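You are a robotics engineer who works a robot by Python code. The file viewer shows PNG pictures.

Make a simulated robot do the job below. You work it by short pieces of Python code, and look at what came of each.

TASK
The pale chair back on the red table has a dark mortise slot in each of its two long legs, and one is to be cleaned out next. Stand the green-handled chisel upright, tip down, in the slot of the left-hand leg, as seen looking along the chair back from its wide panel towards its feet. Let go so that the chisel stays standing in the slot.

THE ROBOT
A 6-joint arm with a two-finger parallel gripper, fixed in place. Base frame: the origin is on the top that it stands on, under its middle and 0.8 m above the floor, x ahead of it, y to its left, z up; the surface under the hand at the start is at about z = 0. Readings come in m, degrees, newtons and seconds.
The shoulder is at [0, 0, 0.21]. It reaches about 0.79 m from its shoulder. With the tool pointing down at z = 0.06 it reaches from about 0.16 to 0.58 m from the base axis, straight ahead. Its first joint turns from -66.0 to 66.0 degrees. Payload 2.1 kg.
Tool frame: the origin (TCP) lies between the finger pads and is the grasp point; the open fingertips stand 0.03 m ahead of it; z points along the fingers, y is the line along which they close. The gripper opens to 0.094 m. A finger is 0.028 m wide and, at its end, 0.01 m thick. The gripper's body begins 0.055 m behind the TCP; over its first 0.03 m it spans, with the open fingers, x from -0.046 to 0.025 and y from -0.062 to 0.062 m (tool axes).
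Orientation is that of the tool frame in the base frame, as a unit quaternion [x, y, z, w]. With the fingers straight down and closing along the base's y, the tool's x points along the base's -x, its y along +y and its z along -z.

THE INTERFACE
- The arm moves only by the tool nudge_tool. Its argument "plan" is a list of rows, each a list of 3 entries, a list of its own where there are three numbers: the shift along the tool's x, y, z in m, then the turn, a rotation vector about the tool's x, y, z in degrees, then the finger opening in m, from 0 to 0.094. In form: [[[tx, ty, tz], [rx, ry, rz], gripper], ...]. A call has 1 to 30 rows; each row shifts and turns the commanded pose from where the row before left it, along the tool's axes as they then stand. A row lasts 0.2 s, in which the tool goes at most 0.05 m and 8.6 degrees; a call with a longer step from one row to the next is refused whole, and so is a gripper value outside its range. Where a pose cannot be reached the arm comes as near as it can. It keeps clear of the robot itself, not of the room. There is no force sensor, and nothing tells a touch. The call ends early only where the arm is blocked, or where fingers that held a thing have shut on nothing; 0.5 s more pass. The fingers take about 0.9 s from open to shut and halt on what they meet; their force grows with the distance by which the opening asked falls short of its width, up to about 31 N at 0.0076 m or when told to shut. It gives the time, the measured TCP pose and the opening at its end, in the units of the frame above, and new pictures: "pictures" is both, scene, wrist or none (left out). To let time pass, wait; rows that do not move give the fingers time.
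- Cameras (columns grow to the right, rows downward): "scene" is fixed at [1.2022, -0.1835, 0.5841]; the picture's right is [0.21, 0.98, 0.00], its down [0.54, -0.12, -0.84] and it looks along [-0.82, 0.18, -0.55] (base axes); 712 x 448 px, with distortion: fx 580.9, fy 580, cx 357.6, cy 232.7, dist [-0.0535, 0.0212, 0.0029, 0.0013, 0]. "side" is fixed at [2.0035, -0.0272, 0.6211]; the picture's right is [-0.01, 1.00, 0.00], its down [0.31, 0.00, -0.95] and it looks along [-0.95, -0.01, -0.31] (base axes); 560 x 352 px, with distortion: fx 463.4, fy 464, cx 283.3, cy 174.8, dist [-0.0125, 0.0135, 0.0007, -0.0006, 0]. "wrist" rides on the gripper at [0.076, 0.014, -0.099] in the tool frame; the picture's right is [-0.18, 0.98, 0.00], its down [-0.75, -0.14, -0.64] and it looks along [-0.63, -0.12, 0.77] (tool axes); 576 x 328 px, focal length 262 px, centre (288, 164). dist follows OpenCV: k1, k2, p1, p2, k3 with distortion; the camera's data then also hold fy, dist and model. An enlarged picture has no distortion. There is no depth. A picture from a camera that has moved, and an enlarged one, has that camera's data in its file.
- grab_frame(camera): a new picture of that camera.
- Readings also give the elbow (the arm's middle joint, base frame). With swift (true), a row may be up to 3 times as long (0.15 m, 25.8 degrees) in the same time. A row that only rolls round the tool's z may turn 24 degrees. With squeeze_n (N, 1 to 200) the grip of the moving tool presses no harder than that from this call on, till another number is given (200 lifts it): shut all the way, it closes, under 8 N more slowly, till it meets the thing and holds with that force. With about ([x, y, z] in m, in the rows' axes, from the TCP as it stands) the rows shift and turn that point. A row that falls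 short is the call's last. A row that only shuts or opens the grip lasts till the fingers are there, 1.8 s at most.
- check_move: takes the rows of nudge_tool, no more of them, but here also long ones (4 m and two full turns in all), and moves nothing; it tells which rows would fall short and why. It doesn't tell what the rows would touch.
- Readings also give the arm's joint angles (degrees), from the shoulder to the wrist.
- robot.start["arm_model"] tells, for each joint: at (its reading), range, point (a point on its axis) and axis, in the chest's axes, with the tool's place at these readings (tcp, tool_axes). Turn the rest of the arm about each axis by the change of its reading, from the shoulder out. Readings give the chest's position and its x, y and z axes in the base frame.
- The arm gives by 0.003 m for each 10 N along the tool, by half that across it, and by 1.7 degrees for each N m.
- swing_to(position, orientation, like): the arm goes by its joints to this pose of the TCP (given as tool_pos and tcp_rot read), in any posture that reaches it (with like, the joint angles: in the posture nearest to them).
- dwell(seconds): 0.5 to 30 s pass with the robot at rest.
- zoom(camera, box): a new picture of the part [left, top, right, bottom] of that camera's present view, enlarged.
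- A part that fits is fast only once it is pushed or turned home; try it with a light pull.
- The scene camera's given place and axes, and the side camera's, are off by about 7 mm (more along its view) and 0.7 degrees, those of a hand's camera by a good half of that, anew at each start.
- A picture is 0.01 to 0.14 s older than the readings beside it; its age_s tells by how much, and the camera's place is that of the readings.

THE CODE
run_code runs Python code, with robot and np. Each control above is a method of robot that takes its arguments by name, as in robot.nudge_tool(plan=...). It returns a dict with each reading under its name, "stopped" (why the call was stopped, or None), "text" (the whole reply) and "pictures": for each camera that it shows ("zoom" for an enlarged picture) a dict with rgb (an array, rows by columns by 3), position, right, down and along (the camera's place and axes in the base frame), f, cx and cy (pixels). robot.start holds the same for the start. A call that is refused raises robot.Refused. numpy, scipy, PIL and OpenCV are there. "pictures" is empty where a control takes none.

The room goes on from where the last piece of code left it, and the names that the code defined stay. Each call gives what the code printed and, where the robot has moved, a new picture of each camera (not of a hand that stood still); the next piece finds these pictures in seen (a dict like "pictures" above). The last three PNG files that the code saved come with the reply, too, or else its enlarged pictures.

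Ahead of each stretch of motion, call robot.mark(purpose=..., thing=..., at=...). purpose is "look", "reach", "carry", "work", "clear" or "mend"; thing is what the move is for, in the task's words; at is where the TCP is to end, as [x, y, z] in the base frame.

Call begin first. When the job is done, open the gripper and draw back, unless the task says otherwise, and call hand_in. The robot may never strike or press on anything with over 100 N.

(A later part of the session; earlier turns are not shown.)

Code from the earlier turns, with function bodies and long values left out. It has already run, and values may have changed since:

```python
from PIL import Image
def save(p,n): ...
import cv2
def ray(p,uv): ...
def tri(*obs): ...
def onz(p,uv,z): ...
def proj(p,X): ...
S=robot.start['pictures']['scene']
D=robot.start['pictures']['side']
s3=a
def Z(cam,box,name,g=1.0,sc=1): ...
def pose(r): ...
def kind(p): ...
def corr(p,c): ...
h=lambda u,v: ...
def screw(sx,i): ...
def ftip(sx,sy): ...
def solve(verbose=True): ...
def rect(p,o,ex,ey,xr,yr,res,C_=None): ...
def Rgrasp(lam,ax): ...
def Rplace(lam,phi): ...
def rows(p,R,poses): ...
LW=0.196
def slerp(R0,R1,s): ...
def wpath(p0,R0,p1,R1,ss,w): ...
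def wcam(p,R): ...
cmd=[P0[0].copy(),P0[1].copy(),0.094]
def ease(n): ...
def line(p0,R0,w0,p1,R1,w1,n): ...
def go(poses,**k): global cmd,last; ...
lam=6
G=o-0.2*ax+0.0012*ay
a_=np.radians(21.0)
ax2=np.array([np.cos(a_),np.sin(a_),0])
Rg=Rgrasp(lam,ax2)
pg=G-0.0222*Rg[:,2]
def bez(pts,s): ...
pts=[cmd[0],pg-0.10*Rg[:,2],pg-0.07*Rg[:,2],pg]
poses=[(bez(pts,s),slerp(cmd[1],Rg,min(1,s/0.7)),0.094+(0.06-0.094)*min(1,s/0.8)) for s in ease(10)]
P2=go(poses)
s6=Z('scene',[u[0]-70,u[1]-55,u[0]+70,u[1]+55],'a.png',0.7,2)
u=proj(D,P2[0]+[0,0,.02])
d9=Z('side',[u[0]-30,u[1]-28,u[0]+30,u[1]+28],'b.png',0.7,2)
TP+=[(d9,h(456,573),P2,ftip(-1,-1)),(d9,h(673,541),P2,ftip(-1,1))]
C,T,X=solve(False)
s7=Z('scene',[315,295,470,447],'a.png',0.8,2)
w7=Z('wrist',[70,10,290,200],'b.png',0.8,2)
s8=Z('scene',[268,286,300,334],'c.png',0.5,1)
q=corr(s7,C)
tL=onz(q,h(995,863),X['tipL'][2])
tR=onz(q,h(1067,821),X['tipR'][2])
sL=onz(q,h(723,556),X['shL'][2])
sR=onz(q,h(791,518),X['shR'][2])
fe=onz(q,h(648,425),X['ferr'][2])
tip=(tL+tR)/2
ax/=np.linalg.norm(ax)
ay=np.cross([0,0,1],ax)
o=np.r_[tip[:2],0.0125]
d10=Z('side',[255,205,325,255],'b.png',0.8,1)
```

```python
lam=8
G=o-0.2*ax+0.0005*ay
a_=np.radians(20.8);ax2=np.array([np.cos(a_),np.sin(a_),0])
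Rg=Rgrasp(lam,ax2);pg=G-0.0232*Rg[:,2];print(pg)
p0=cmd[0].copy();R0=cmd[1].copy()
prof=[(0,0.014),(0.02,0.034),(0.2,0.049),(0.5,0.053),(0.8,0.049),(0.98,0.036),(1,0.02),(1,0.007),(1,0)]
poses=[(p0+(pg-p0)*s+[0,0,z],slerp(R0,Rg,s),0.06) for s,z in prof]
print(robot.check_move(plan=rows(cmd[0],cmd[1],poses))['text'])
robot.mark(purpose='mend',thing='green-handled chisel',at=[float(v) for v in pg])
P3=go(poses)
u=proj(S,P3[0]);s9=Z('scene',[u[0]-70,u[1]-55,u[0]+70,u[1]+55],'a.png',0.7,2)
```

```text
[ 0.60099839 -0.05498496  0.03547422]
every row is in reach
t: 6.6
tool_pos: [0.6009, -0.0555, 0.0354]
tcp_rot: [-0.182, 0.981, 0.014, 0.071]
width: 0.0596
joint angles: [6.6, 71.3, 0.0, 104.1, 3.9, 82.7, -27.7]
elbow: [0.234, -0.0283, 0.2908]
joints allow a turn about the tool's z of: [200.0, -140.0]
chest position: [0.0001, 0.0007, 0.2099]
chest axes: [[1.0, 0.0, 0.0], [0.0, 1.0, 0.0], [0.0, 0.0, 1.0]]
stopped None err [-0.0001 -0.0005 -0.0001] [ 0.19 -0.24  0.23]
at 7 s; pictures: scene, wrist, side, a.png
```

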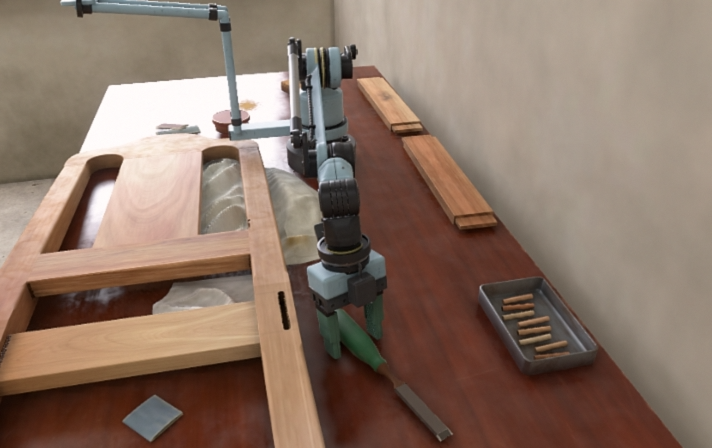

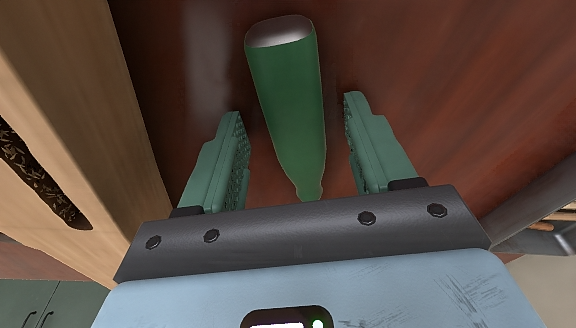

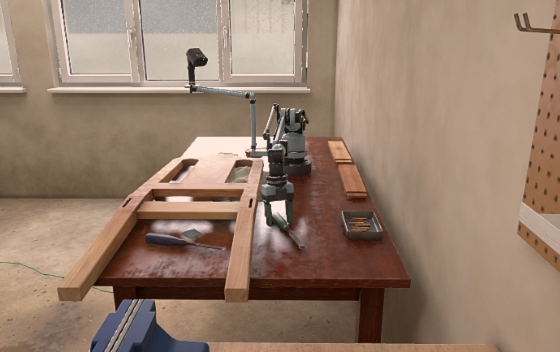

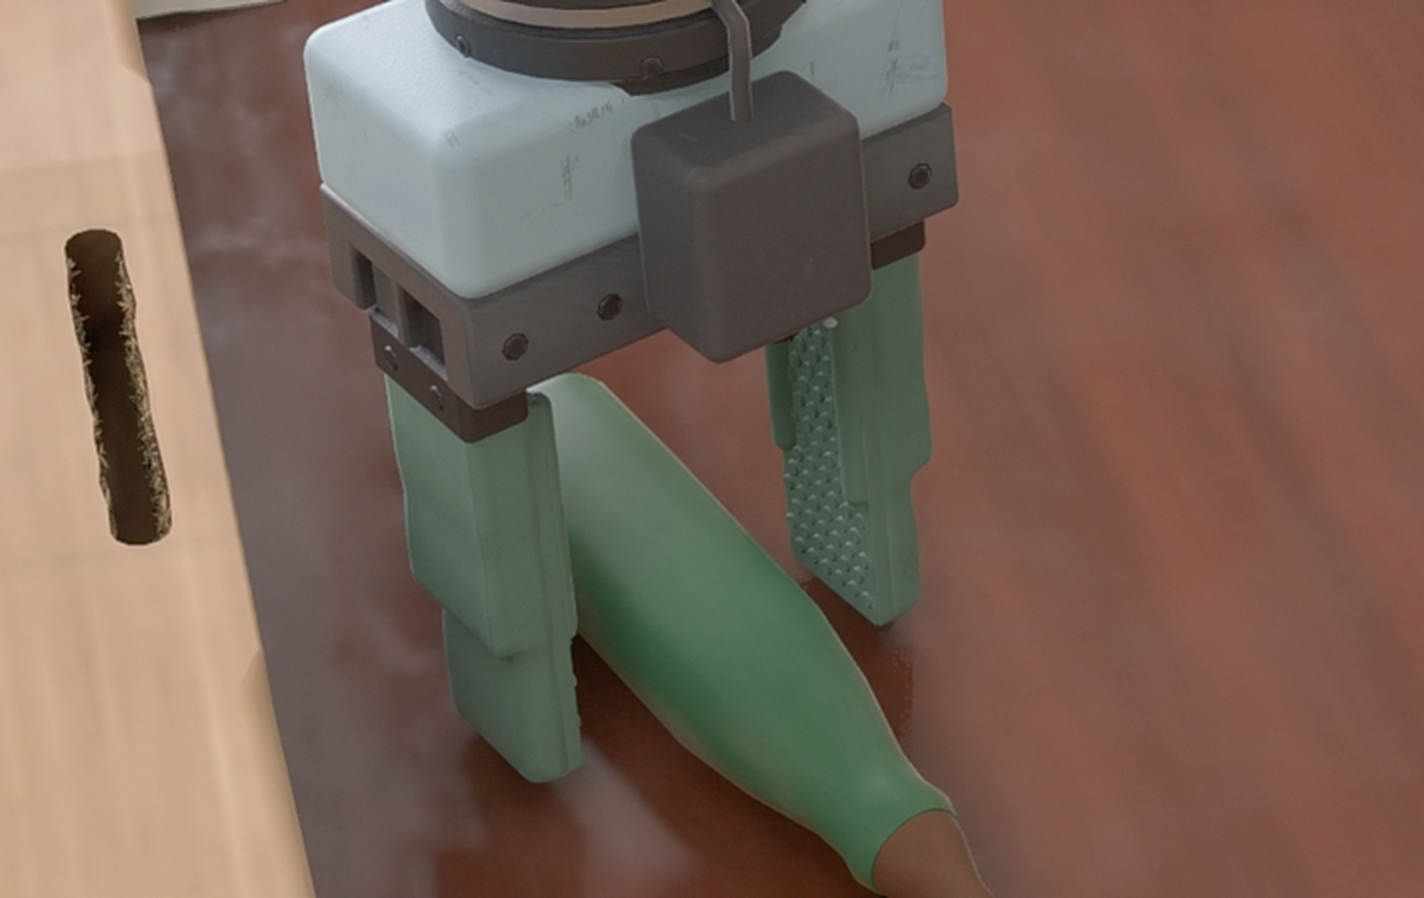

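```python
for i,uv in [(0,(515,346)),(1,(610,306)),(3,(920,176))]: TP.append((s9,h(*uv),P3,screw(-1,i)))
TP+=[(s9,h(877,626),P3,ftip(-1,1)),(s9,h(581,767),P3,ftip(-1,-1))]
robot.mark(purpose='reach',thing='green-handled chisel',at=[float(v) for v in pg])
P4=go([(cmd[0],cmd[1],0.0)])
s10=Z('scene',[315,295,470,447],'a.png',0.8,2)
w8=Z('wrist',[0,110,170,250],'b.png',0.6,2)
W4=robot.grab_frame(camera='wrist')['pictures']['wrist']
wg=Z('wrist',[200,0,400,210],'c.png',0.6,2)
```

```text
t: 7.8
tool_pos: [0.6008, -0.0555, 0.0353]
tcp_rot: [-0.182, 0.981, 0.014, 0.071]
width: 0.0301
joint angles: [6.6, 71.3, 0.0, 104.1, 3.9, 82.8, -27.7]
elbow: [0.234, -0.0283, 0.2908]
joints allow a turn about the tool's z of: [200.0, -140.0]
chest position: [0.0001, 0.0007, 0.2099]
chest axes: [[1.0, 0.0, 0.0], [0.0, 1.0, 0.0], [0.0, 0.0, 1.0]]
stopped None err [-0.0002 -0.0005 -0.0002] [ 0.19 -0.24  0.23]
at 8 s; pictures: scene, wrist, side, a.png, b.png, c.png
```

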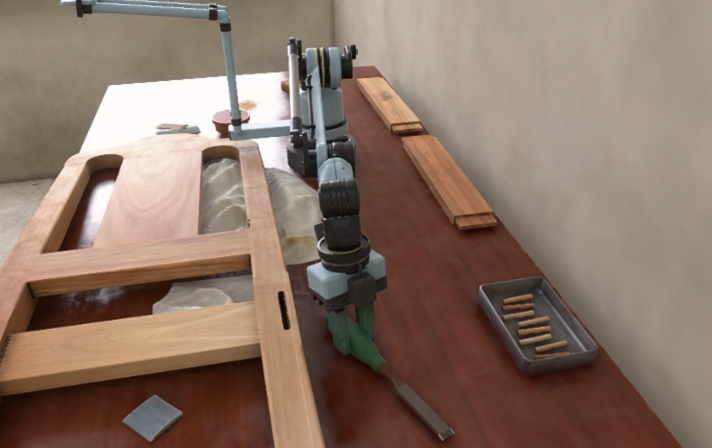

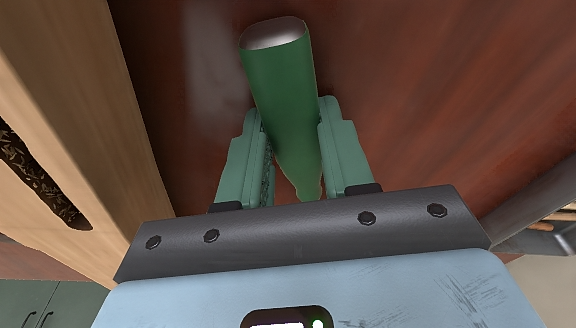

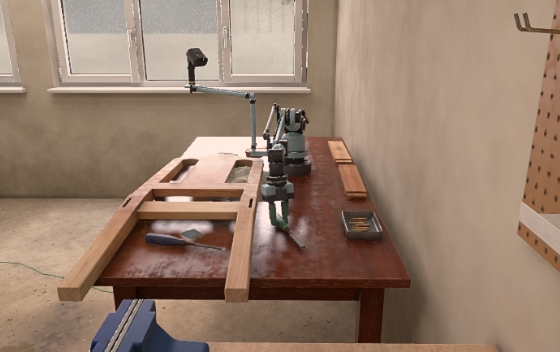

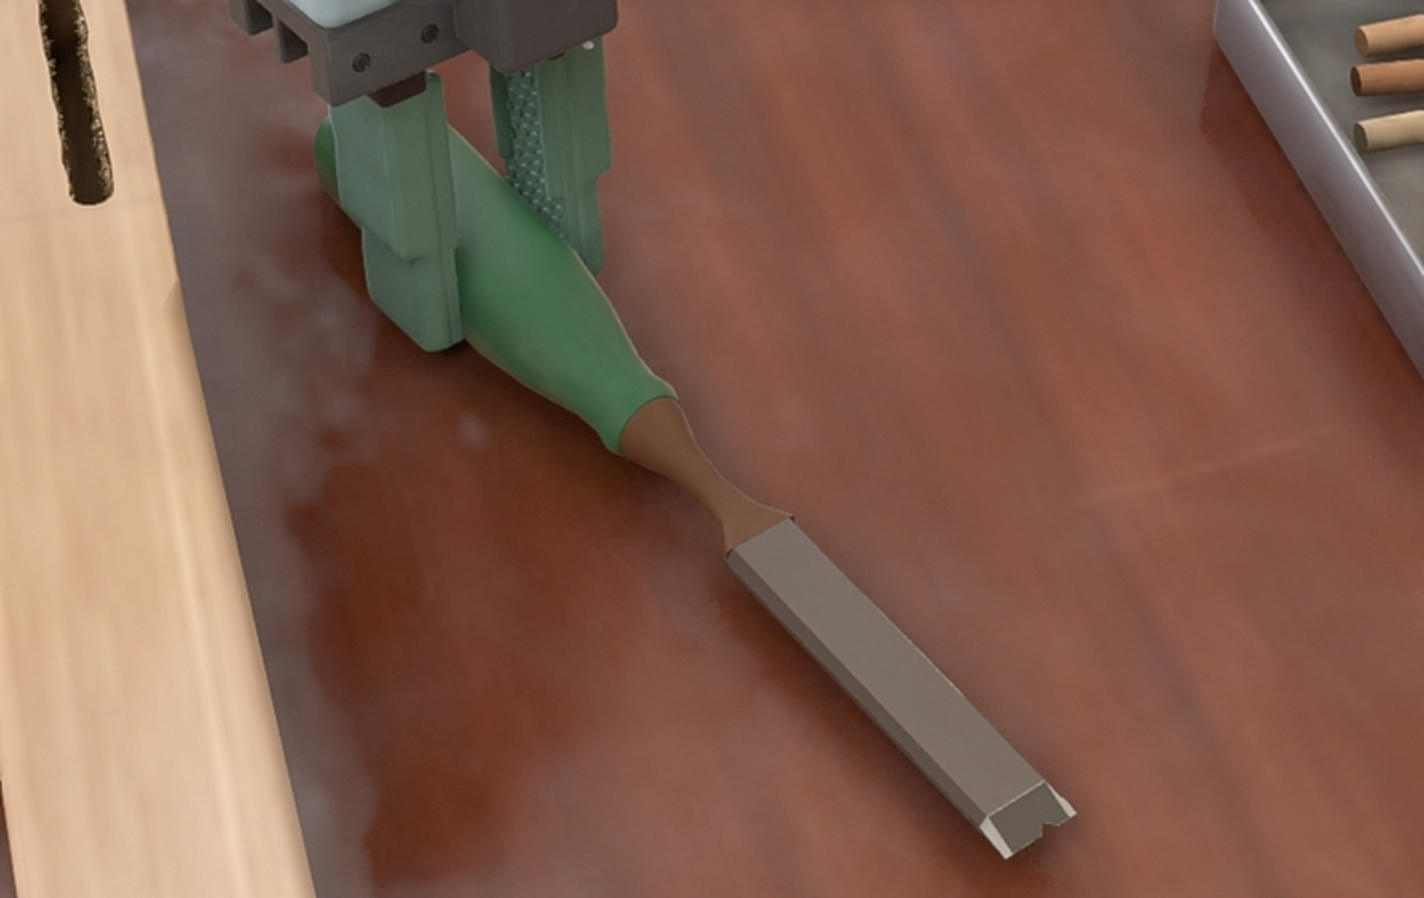

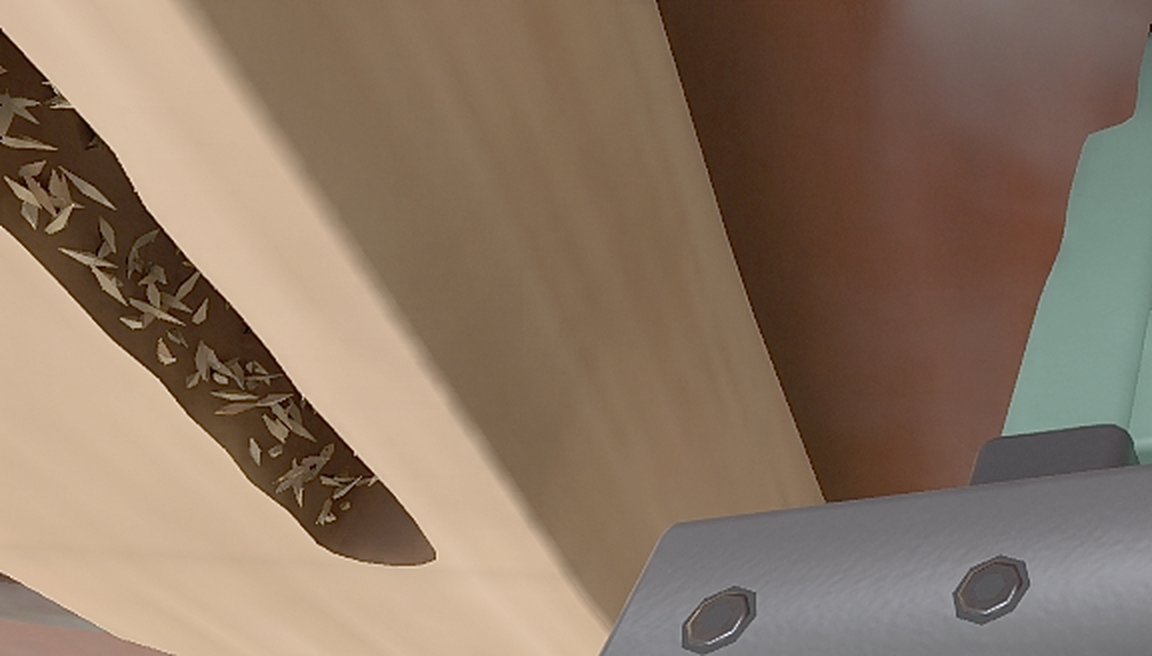

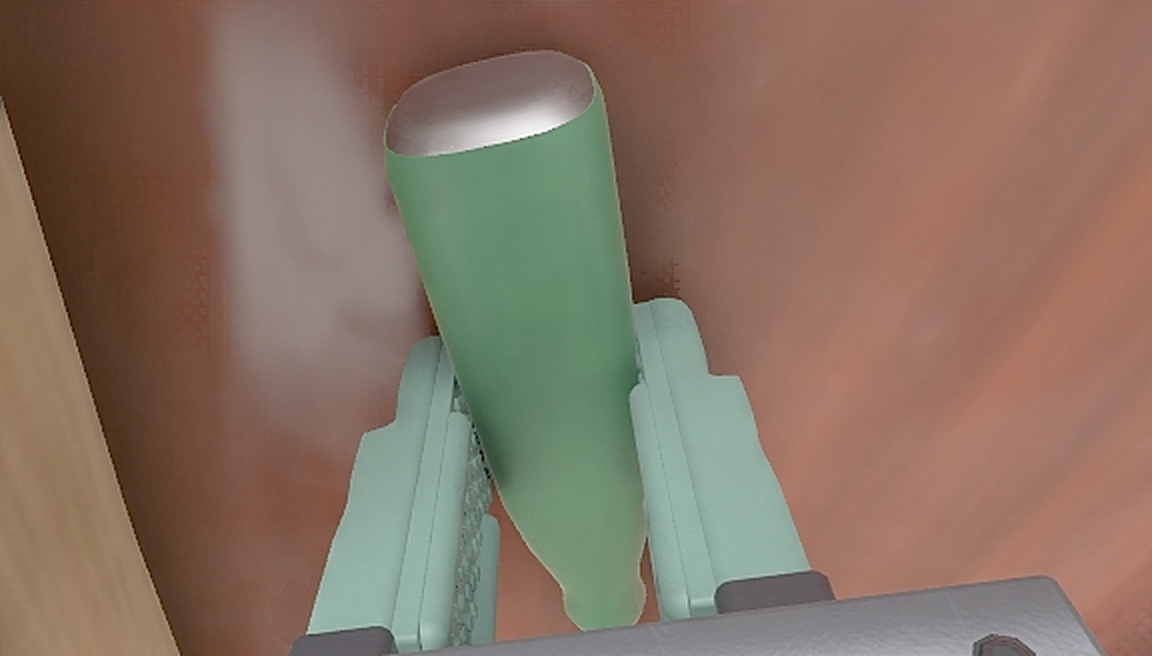

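```python
C,T,X=solve(False);print(X['slotA'],X['slotB'])
q=corr(s10,C)
tL=onz(q,h(1007,858),X['tipL'][2]);tR=onz(q,h(1077,815),X['tipR'][2]);fe=onz(q,h(649,425),X['ferr'][2])
tip=(tL+tR)/2;ax=tip-fe;ax[2]=0;ax/=np.linalg.norm(ax)
tipT=P4[1].T@(tip-P4[0]);axT=P4[1].T@ax;print(tipT,axT,P4[1].T@(fe-P4[0]))
def carry(xs_,phi,hz=0.025):
    Rp=Rplace(8.2,phi);pp=np.array([xs_,-0.1505,0.073+hz])-Rp@tipT
    p0,R0=cmd[0],cmd[1]
    a=p0-LW*R0[:,2];b=pp-LW*Rp[:,2]
    pts=[a,a+[-0.002,0,0.16],b+[-0.025,0,0.09],b]
    n=24;out=[]
    for s in ease(n):
        t=np.clip((s-0.06)/0.88,0,1);t=0.7*t+0.3*(3*t*t-2*t**3)
        R=slerp(R0,Rp,t);out.append((bez(pts,s)+LW*R[:,2],R,0.0))
    return out
for xs_,phi in [(0.572,0),(0.578,0),(0.578,1),(0.578,2),(0.585,2),(0.585,3),(0.59,3)]:
    ps=carry(xs_,phi);print(xs_,phi,round(np.linalg.norm(ps[-1][0]-LW*ps[-1][1][:,2]-[0,0,.21]),4),robot.check_move(plan=rows(cmd[0],cmd[1],ps))['text'])
ps=carry(0.575,2)
for p,r in zip(ps,rows(cmd[0],cmd[1],ps)): print(p[0].round(3),(p[0]+p[1]@tipT).round(3),round(np.linalg.norm(p[0]-LW*p[1][:,2]-[0,0,.21]),4),round(np.linalg.norm(r[0]),3),round(np.linalg.norm(r[1]),1))
```

```text
[ 0.55065803 -0.14806901  0.0737041 ] [ 0.62913346 -0.14903979  0.07118385]
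[-0.19760016  0.0031152   0.05398254] [-0.9893554   0.01880908  0.14429869] [-0.06628522  0.00061558  0.03200048]
0.572 0 0.5914 every row is in reach
0.578 0 0.5972 every row is in reach
0.578 1 0.5935 every row is in reach
0.578 2 0.5897 every row is in reach
0.585 2 0.5966 every row is in reach
0.585 3 0.5928 every row is in reach
0.59 3 0.5977 every row is in reach
[ 0.601 -0.055  0.045] [0.79  0.02  0.019] 0.5797 0.009 0.0
[ 0.601 -0.054  0.056] [0.789 0.021 0.03 ] 0.58 0.012 0.0
[ 0.598 -0.056  0.069] [0.785 0.021 0.04 ] 0.5805 0.013 1.4
[ 0.592 -0.061  0.083] [0.776 0.02  0.045] 0.5811 0.016 3.4
[ 0.584 -0.067  0.098] [0.764 0.018 0.049] 0.5818 0.018 4.1
[ 0.576 -0.074  0.113] [0.75  0.016 0.052] 0.5826 0.019 4.8
[ 0.567 -0.081  0.13 ] [0.733 0.012 0.054] 0.5834 0.02 5.6
[ 0.558 -0.089  0.147] [0.715 0.007 0.056] 0.5841 0.021 6.2
[ 0.549 -0.097  0.165] [ 0.695 -0.001  0.057] 0.5848 0.021 6.8
[ 0.542 -0.105  0.184] [ 0.674 -0.01   0.059] 0.5853 0.022 7.3
[ 0.536 -0.112  0.203] [ 0.653 -0.022  0.061] 0.5857 0.021 7.6
[ 0.532 -0.119  0.222] [ 0.634 -0.036  0.065] 0.586 0.021 7.7
[ 0.53  -0.124  0.241] [ 0.616 -0.051  0.07 ] 0.5862 0.02 7.7
[ 0.531 -0.128  0.258] [ 0.601 -0.066  0.076] 0.5862 0.018 7.6
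[ 0.533 -0.13   0.274] [ 0.589 -0.081  0.083] 0.5861 0.016 7.3
[ 0.538 -0.131  0.288] [ 0.58  -0.096  0.09 ] 0.586 0.014 6.8
[ 0.544 -0.131  0.299] [ 0.574 -0.109  0.097] 0.5859 0.012 6.2
[ 0.55  -0.13   0.307] [ 0.57  -0.121  0.103] 0.5858 0.011 5.6
[ 0.557 -0.129  0.312] [ 0.569 -0.132  0.108] 0.5857 0.009 4.8
[ 0.564 -0.128  0.315] [ 0.569 -0.141  0.111] 0.5858 0.008 4.1
[ 0.57  -0.127  0.316] [ 0.57  -0.149  0.113] 0.5859 0.007 3.4
[ 0.574 -0.126  0.313] [ 0.572 -0.151  0.109] 0.5862 0.005 1.4
[ 0.576 -0.125  0.306] [ 0.574 -0.151  0.103] 0.5865 0.007 0.0
[ 0.577 -0.125  0.301] [ 0.575 -0.15   0.098] 0.5868 0.005 0.0
at 8 s; pictures: scene, wrist, side
```

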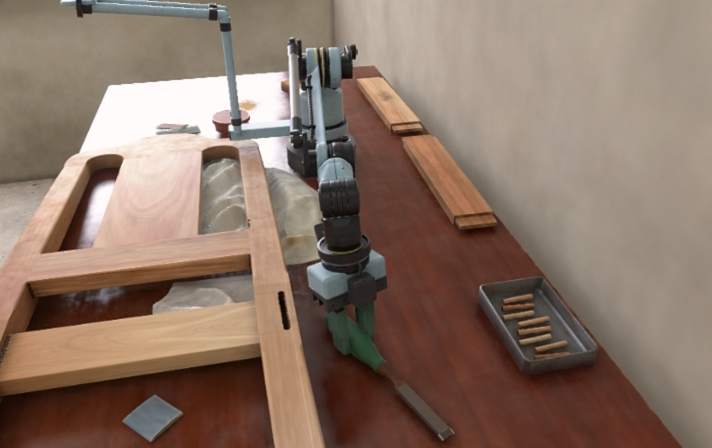

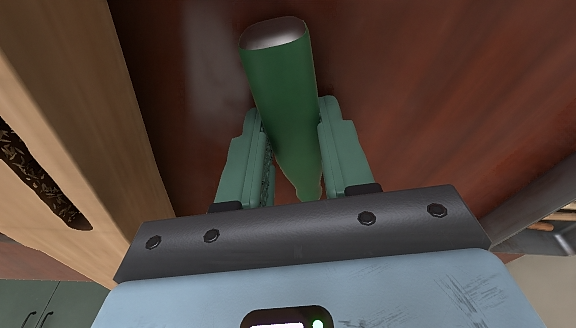

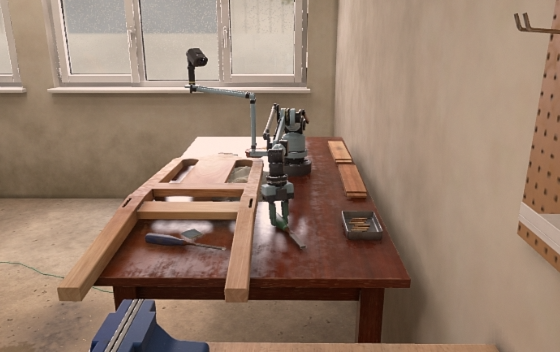

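```python
ps=carry(0.571,0.5,0.022)
print(robot.check_move(plan=rows(cmd[0],cmd[1],ps))['text'])
robot.mark(purpose='carry',thing='green-handled chisel',at=[float(v) for v in ps[-1][0]-[0,0,0.048]])
P5=go(ps)
tp=P5[0]+P5[1]@tipT;print(tp)
u=proj(S,tp+[0,0,0.02]);s11=Z('scene',[u[0]-60,u[1]-70,u[0]+60,u[1]+70],'a.png',0.7,2)
u=proj(D,tp+[0,0,.03]);d11=Z('side',[u[0]-30,u[1]-30,u[0]+30,u[1]+30],'b.png',0.7,2)
wg2=Z('wrist',[200,0,400,210],'c.png',0.6,2)
```

```text
every row is in reach
t: 13.0
tool_pos: [0.5742, -0.1271, 0.2972]
tcp_rot: [0.538, -0.532, 0.465, 0.461]
width: 0.0301
joint angles: [-6.7, 64.3, 0.0, 88.3, -81.6, 95.9, -89.2]
elbow: [0.2244, 0.0264, 0.317]
joints allow a turn about the tool's z of: [260.0, -80.0]
chest position: [0.0001, 0.0007, 0.2099]
chest axes: [[1.0, 0.0, 0.0], [0.0, 1.0, 0.0], [0.0, 0.0, 1.0]]
stopped None err [ 0.0003 -0.0019 -0.0011] [0.05 0.07 0.08]
[ 0.57107925 -0.15219123  0.09390137]
at 13 s; pictures: scene, wrist, side, a.png, b.png, c.png
```

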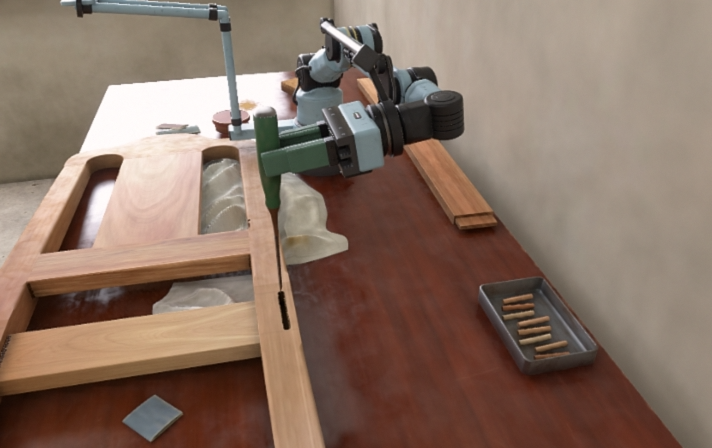

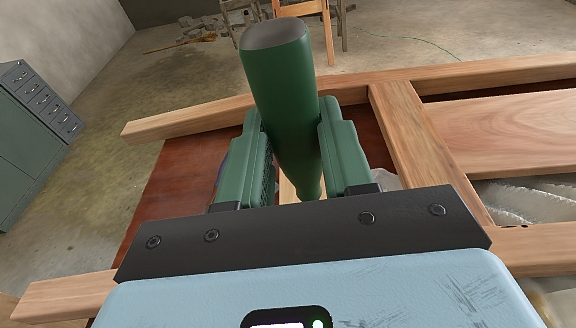

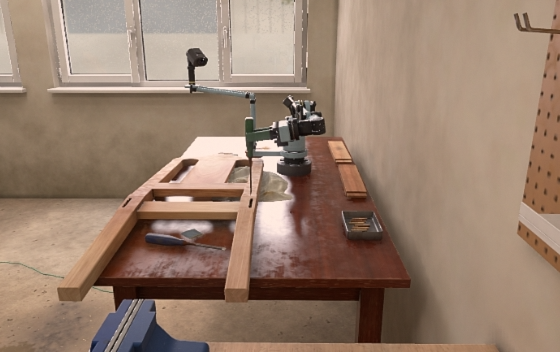

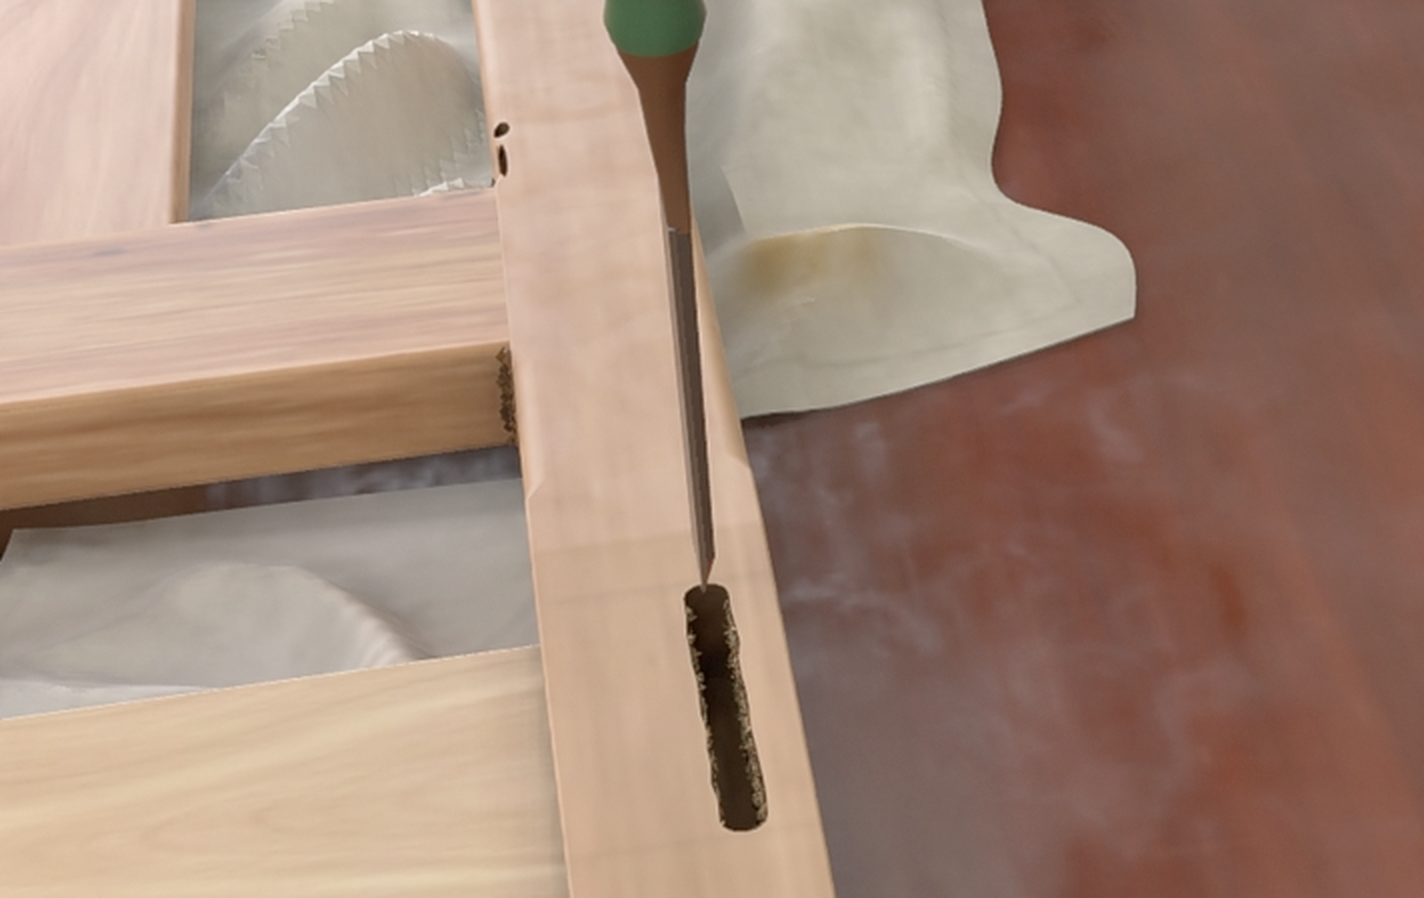

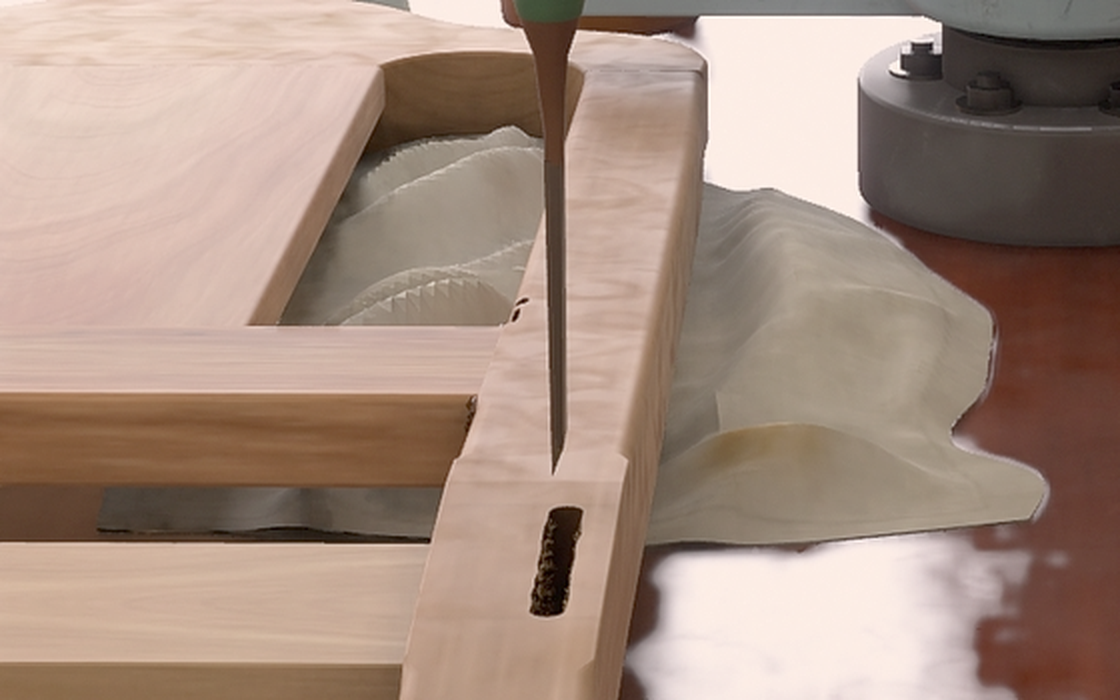

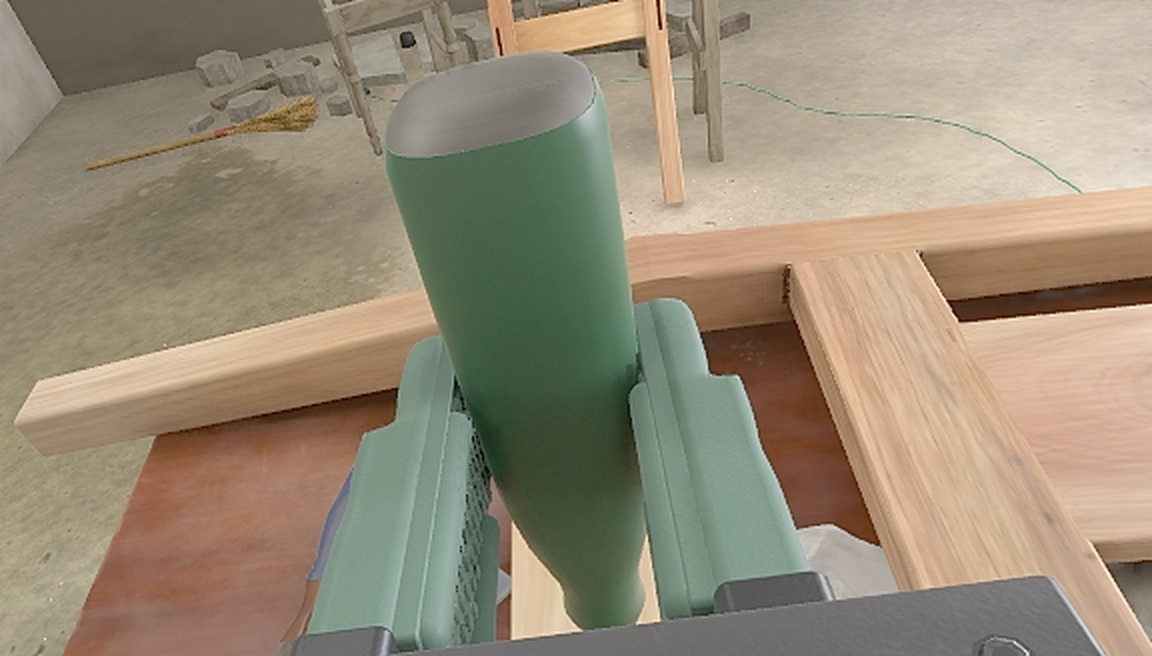

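```python
print('tip near',tri((corr(s11,C),h(704,593)),(corr(d11,C),h(553,476))))
print('shoulder',tri((corr(s11,C),h(683,233)),(corr(d11,C),h(553,163))))
s12=Z('scene',[255,258,310,334],'a.png',0.7,2)
print('slot',onz(corr(s11,C),h(707,585),X['slotA'][2]),onz(corr(s11,C),h(744,831),X['slotB'][2]))
# view in plane x = near edge of blade
oo=np.array([0.5805,-0.1484,0.0727])
ims=[rect(p,oo,[0,1,0],[0,0,1],(-0.02,0.02),(-0.03,0.13),0.00015) for p in (s11,s12,d11)]
Image.fromarray(np.hstack(ims)).save('b.png')
```

```text
tip near (array([ 0.5786, -0.15  ,  0.0936]), [0.0002, 0.0002])
shoulder (array([ 0.5832, -0.1475,  0.1871]), [0.0003, 0.0003])
slot [ 0.5509 -0.1477  0.0737] [ 0.6289 -0.1487  0.0712]
at 13 s; pictures: a.png, b.png
```

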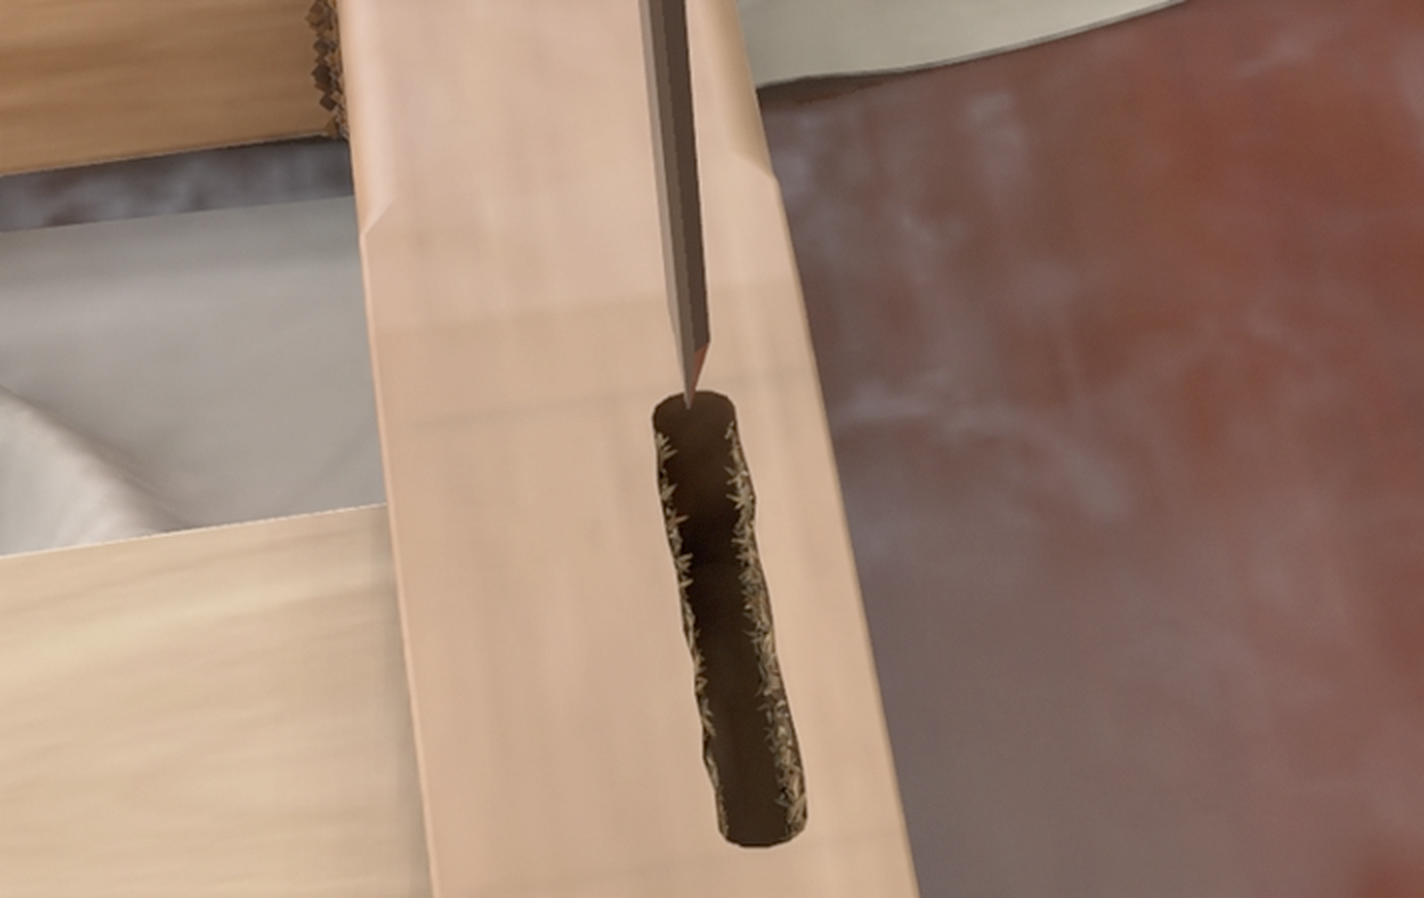

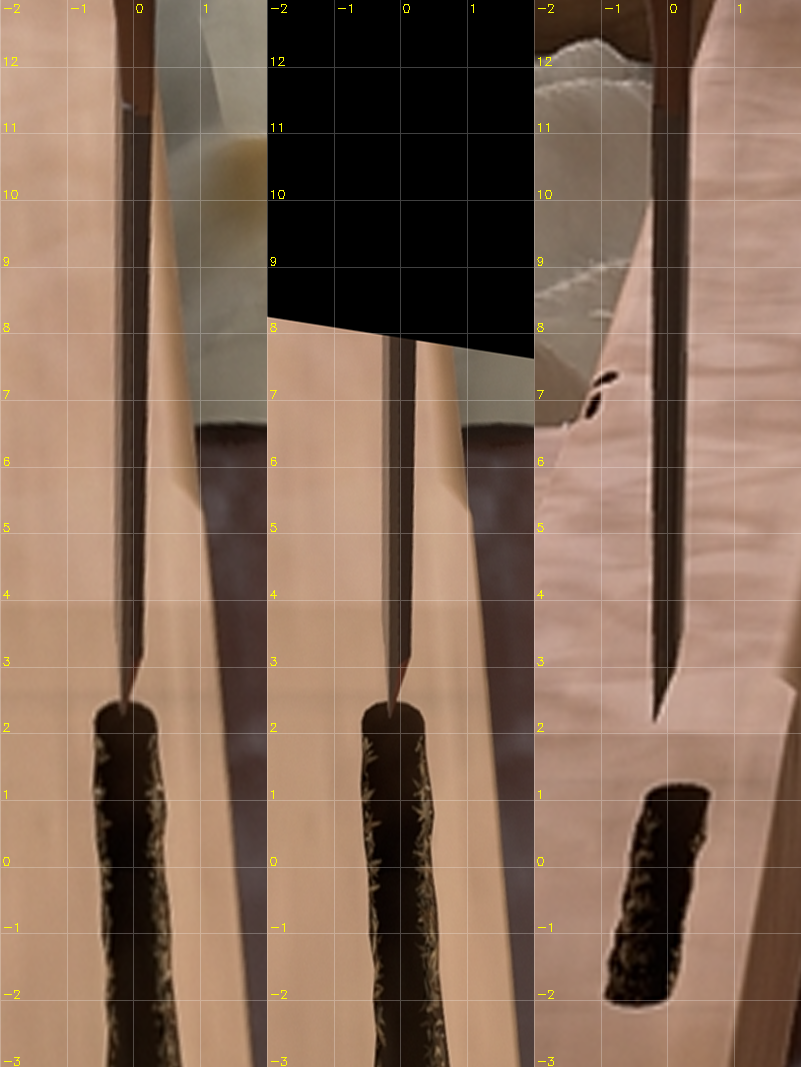

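```python
robot.mark(purpose='carry',thing='green-handled chisel',at=[float(v) for v in cmd[0]-[0,0,0.047]])
P6=go(line(*cmd,cmd[0]+[0,0,-0.042],cmd[1],0.0,8))
print(P6[0]+P6[1]@tipT)
def look():
    u=proj(S,tp+[0,0,0.02]);a=Z('scene',[u[0]-60,u[1]-70,u[0]+60,u[1]+70],'a.png',0.7,2)
    u=proj(D,tp+[0,0,.03]);b=Z('side',[u[0]-30,u[1]-30,u[0]+30,u[1]+30],'b.png',0.7,2)
    c=Z('wrist',[200,0,400,210],'c.png',0.6,2)
    return a,b,c
s13,d13,wg3=look()
```

```text
t: 15.1
tool_pos: [0.5734, -0.1257, 0.2562]
tcp_rot: [0.538, -0.532, 0.465, 0.461]
width: 0.03
joint angles: [-6.8, 65.0, 0.0, 97.3, -81.6, 96.0, -89.2]
elbow: [0.224, 0.0289, 0.3162]
joints allow a turn about the tool's z of: [260.0, -80.0]
chest position: [0.0001, 0.0007, 0.2099]
chest axes: [[1.0, 0.0, 0.0], [0.0, 1.0, 0.0], [0.0, 0.0, 1.0]]
stopped None err [-0.0005 -0.0005 -0.0001] [0.05 0.07 0.08]
[ 0.57027925 -0.15079123  0.05290137]
at 15 s; pictures: scene, wrist, side, a.png, b.png, c.png
```

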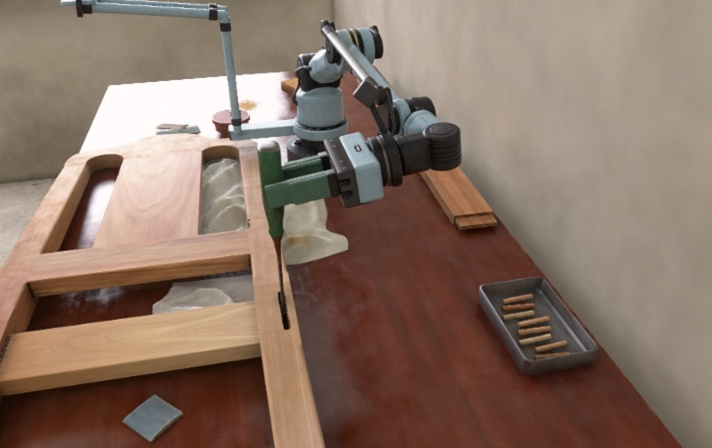

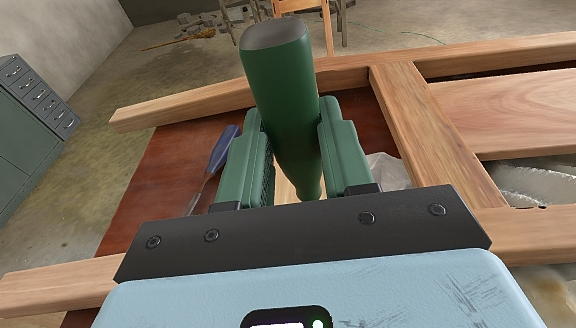

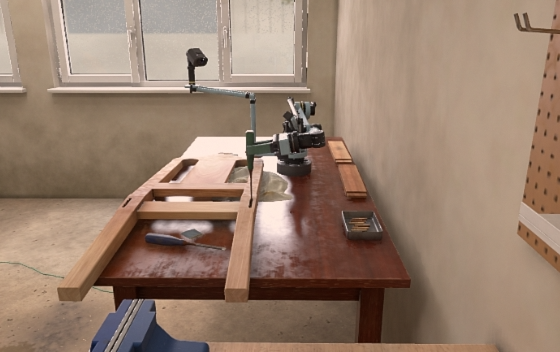

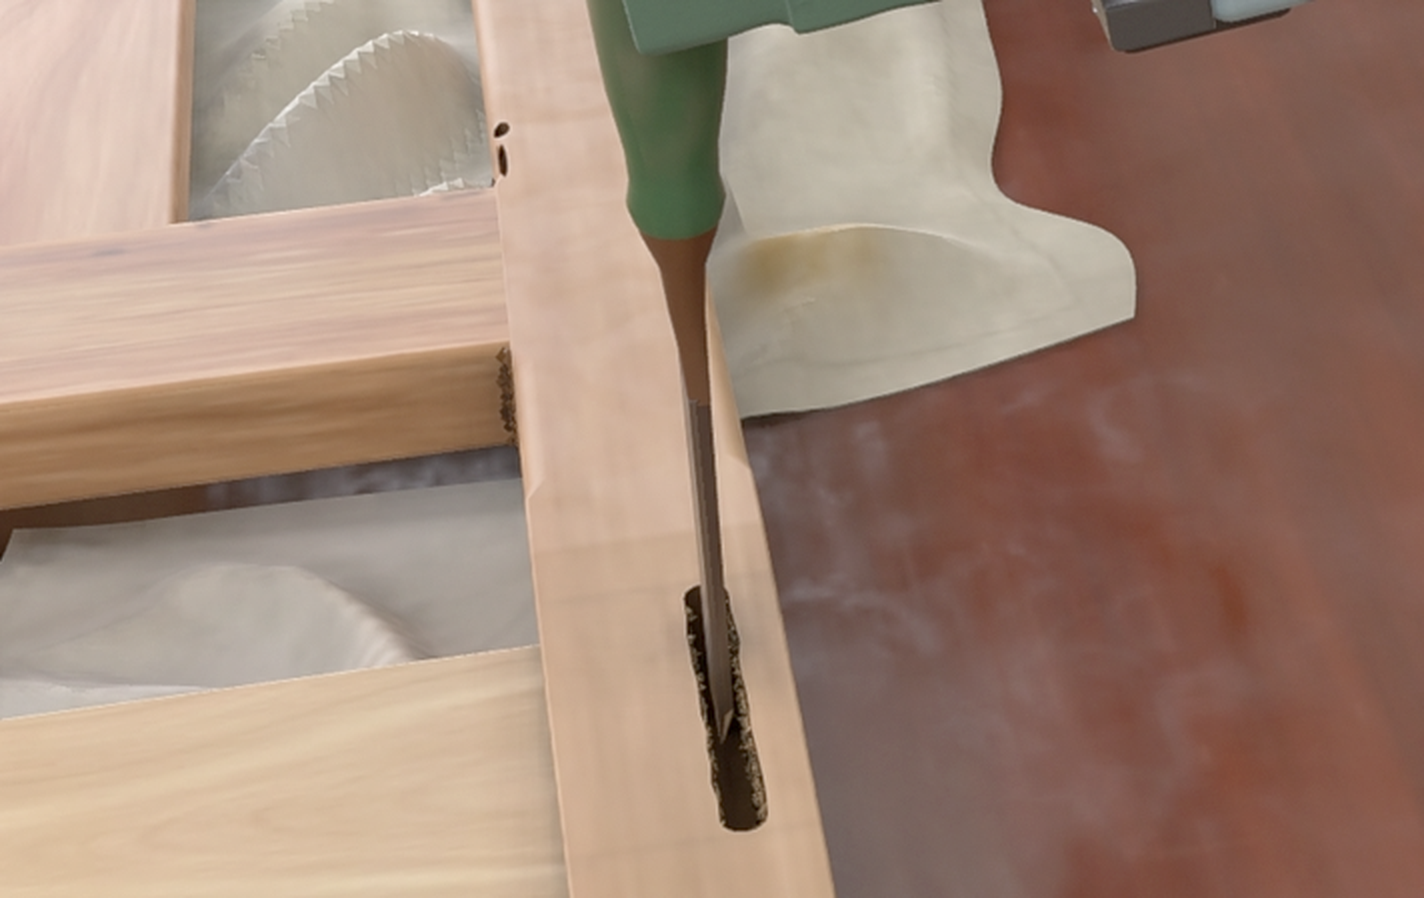

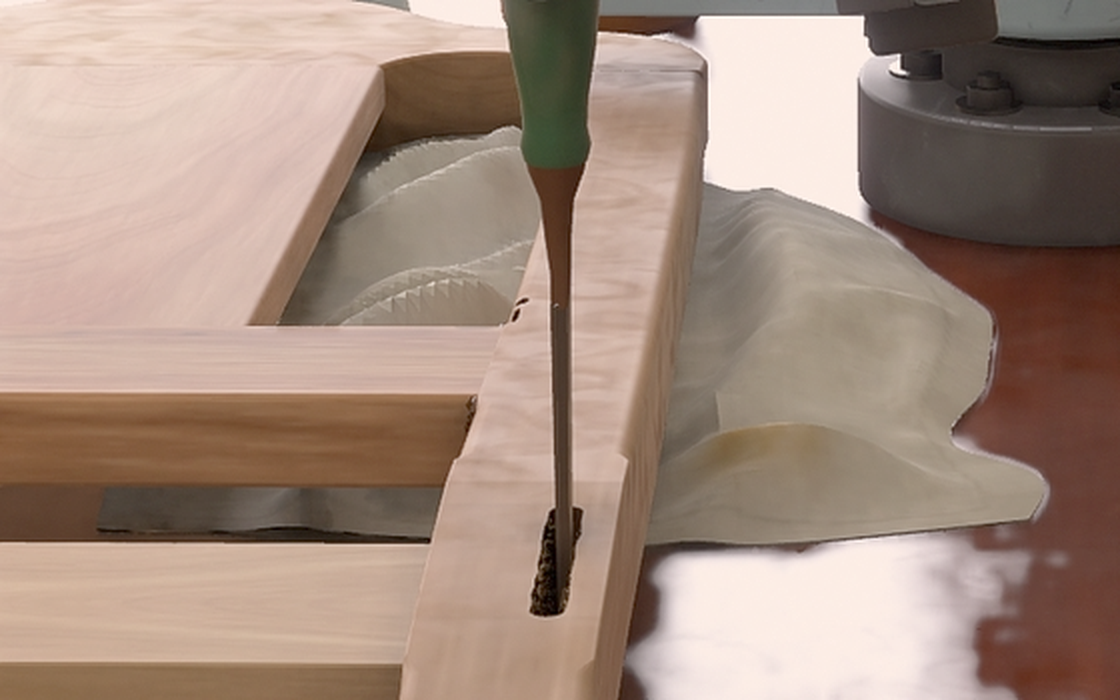

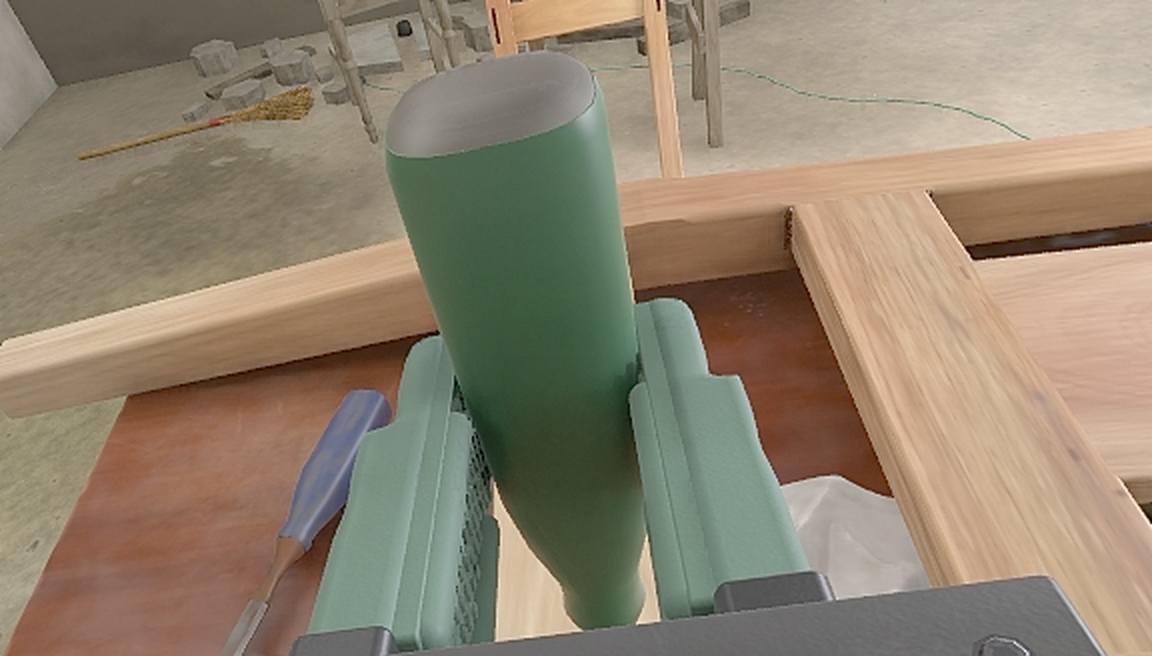

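```python
robot.mark(purpose='work',thing='green-handled chisel',at=[float(v) for v in cmd[0]-[0,0,0.008]])
P7=go(line(*cmd,cmd[0]+[0,-0.0004,-0.008],cmd[1],0.0,4))
print(P7[0]+P7[1]@tipT)
s14,d14,wg4=look()
def shift(a,b,box):
    l,t,r,bt=box;A=a['rgb'][t:bt,l:r].astype(np.float32);m=cv2.matchTemplate(b['rgb'].astype(np.float32),A,cv2.TM_SQDIFF);loc=cv2.minMaxLoc(m)[2];return loc[0]-l,loc[1]-t
def greenlow(p):
    im=p['rgb'].astype(int);m=(im[...,1]>im[...,0]+8)&(im[...,1]>im[...,2]+8);m=cv2.morphologyEx(m.astype(np.uint8),cv2.MORPH_OPEN,np.ones((3,3)));ys,xs=np.nonzero(m);k=ys>=ys.max()-1;return xs[k].mean(),ys.max()
for a,b in ((s11,d11),(s13,d13),(s14,d14)): print(greenlow(a),greenlow(b),tri((corr(a,C),greenlow(a)),(corr(b,C),greenlow(b))))
```

```text
t: 16.4
tool_pos: [0.5725, -0.1274, 0.2486]
tcp_rot: [0.539, -0.531, 0.465, 0.459]
width: 0.03
joint angles: [-6.7, 65.4, 0.0, 98.5, -81.6, 95.9, -89.2]
elbow: [0.2266, 0.0238, 0.3145]
joints allow a turn about the tool's z of: [260.0, -80.0]
chest position: [0.0001, 0.0007, 0.2099]
chest axes: [[1.0, 0.0, 0.0], [0.0, 1.0, 0.0], [0.0, 0.0, 1.0]]
stopped None err [-0.0014 -0.0018  0.0003] [0.18 0.06 0.31]
[ 0.56953484 -0.15206759  0.0452472 ]
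(np.float64(325.2926829268293), np.int64(26)) (np.float64(269.45), np.int64(8)) (array([ 0.5839, -0.1503,  0.2291]), [0.0003, 0.0003])
(np.float64(335.36), np.int64(118)) (np.float64(272.6), np.int64(82)) (array([ 0.5829, -0.1497,  0.1865]), [0.0001, 0.0001])
(np.float64(336.1111111111111), np.int64(132)) (np.float64(273.2068965517241), np.int64(93)) (array([ 0.583 , -0.1498,  0.1801]), [0.0001, 0.0001])
at 16 s; pictures: scene, wrist, side, a.png, b.png, c.png
```

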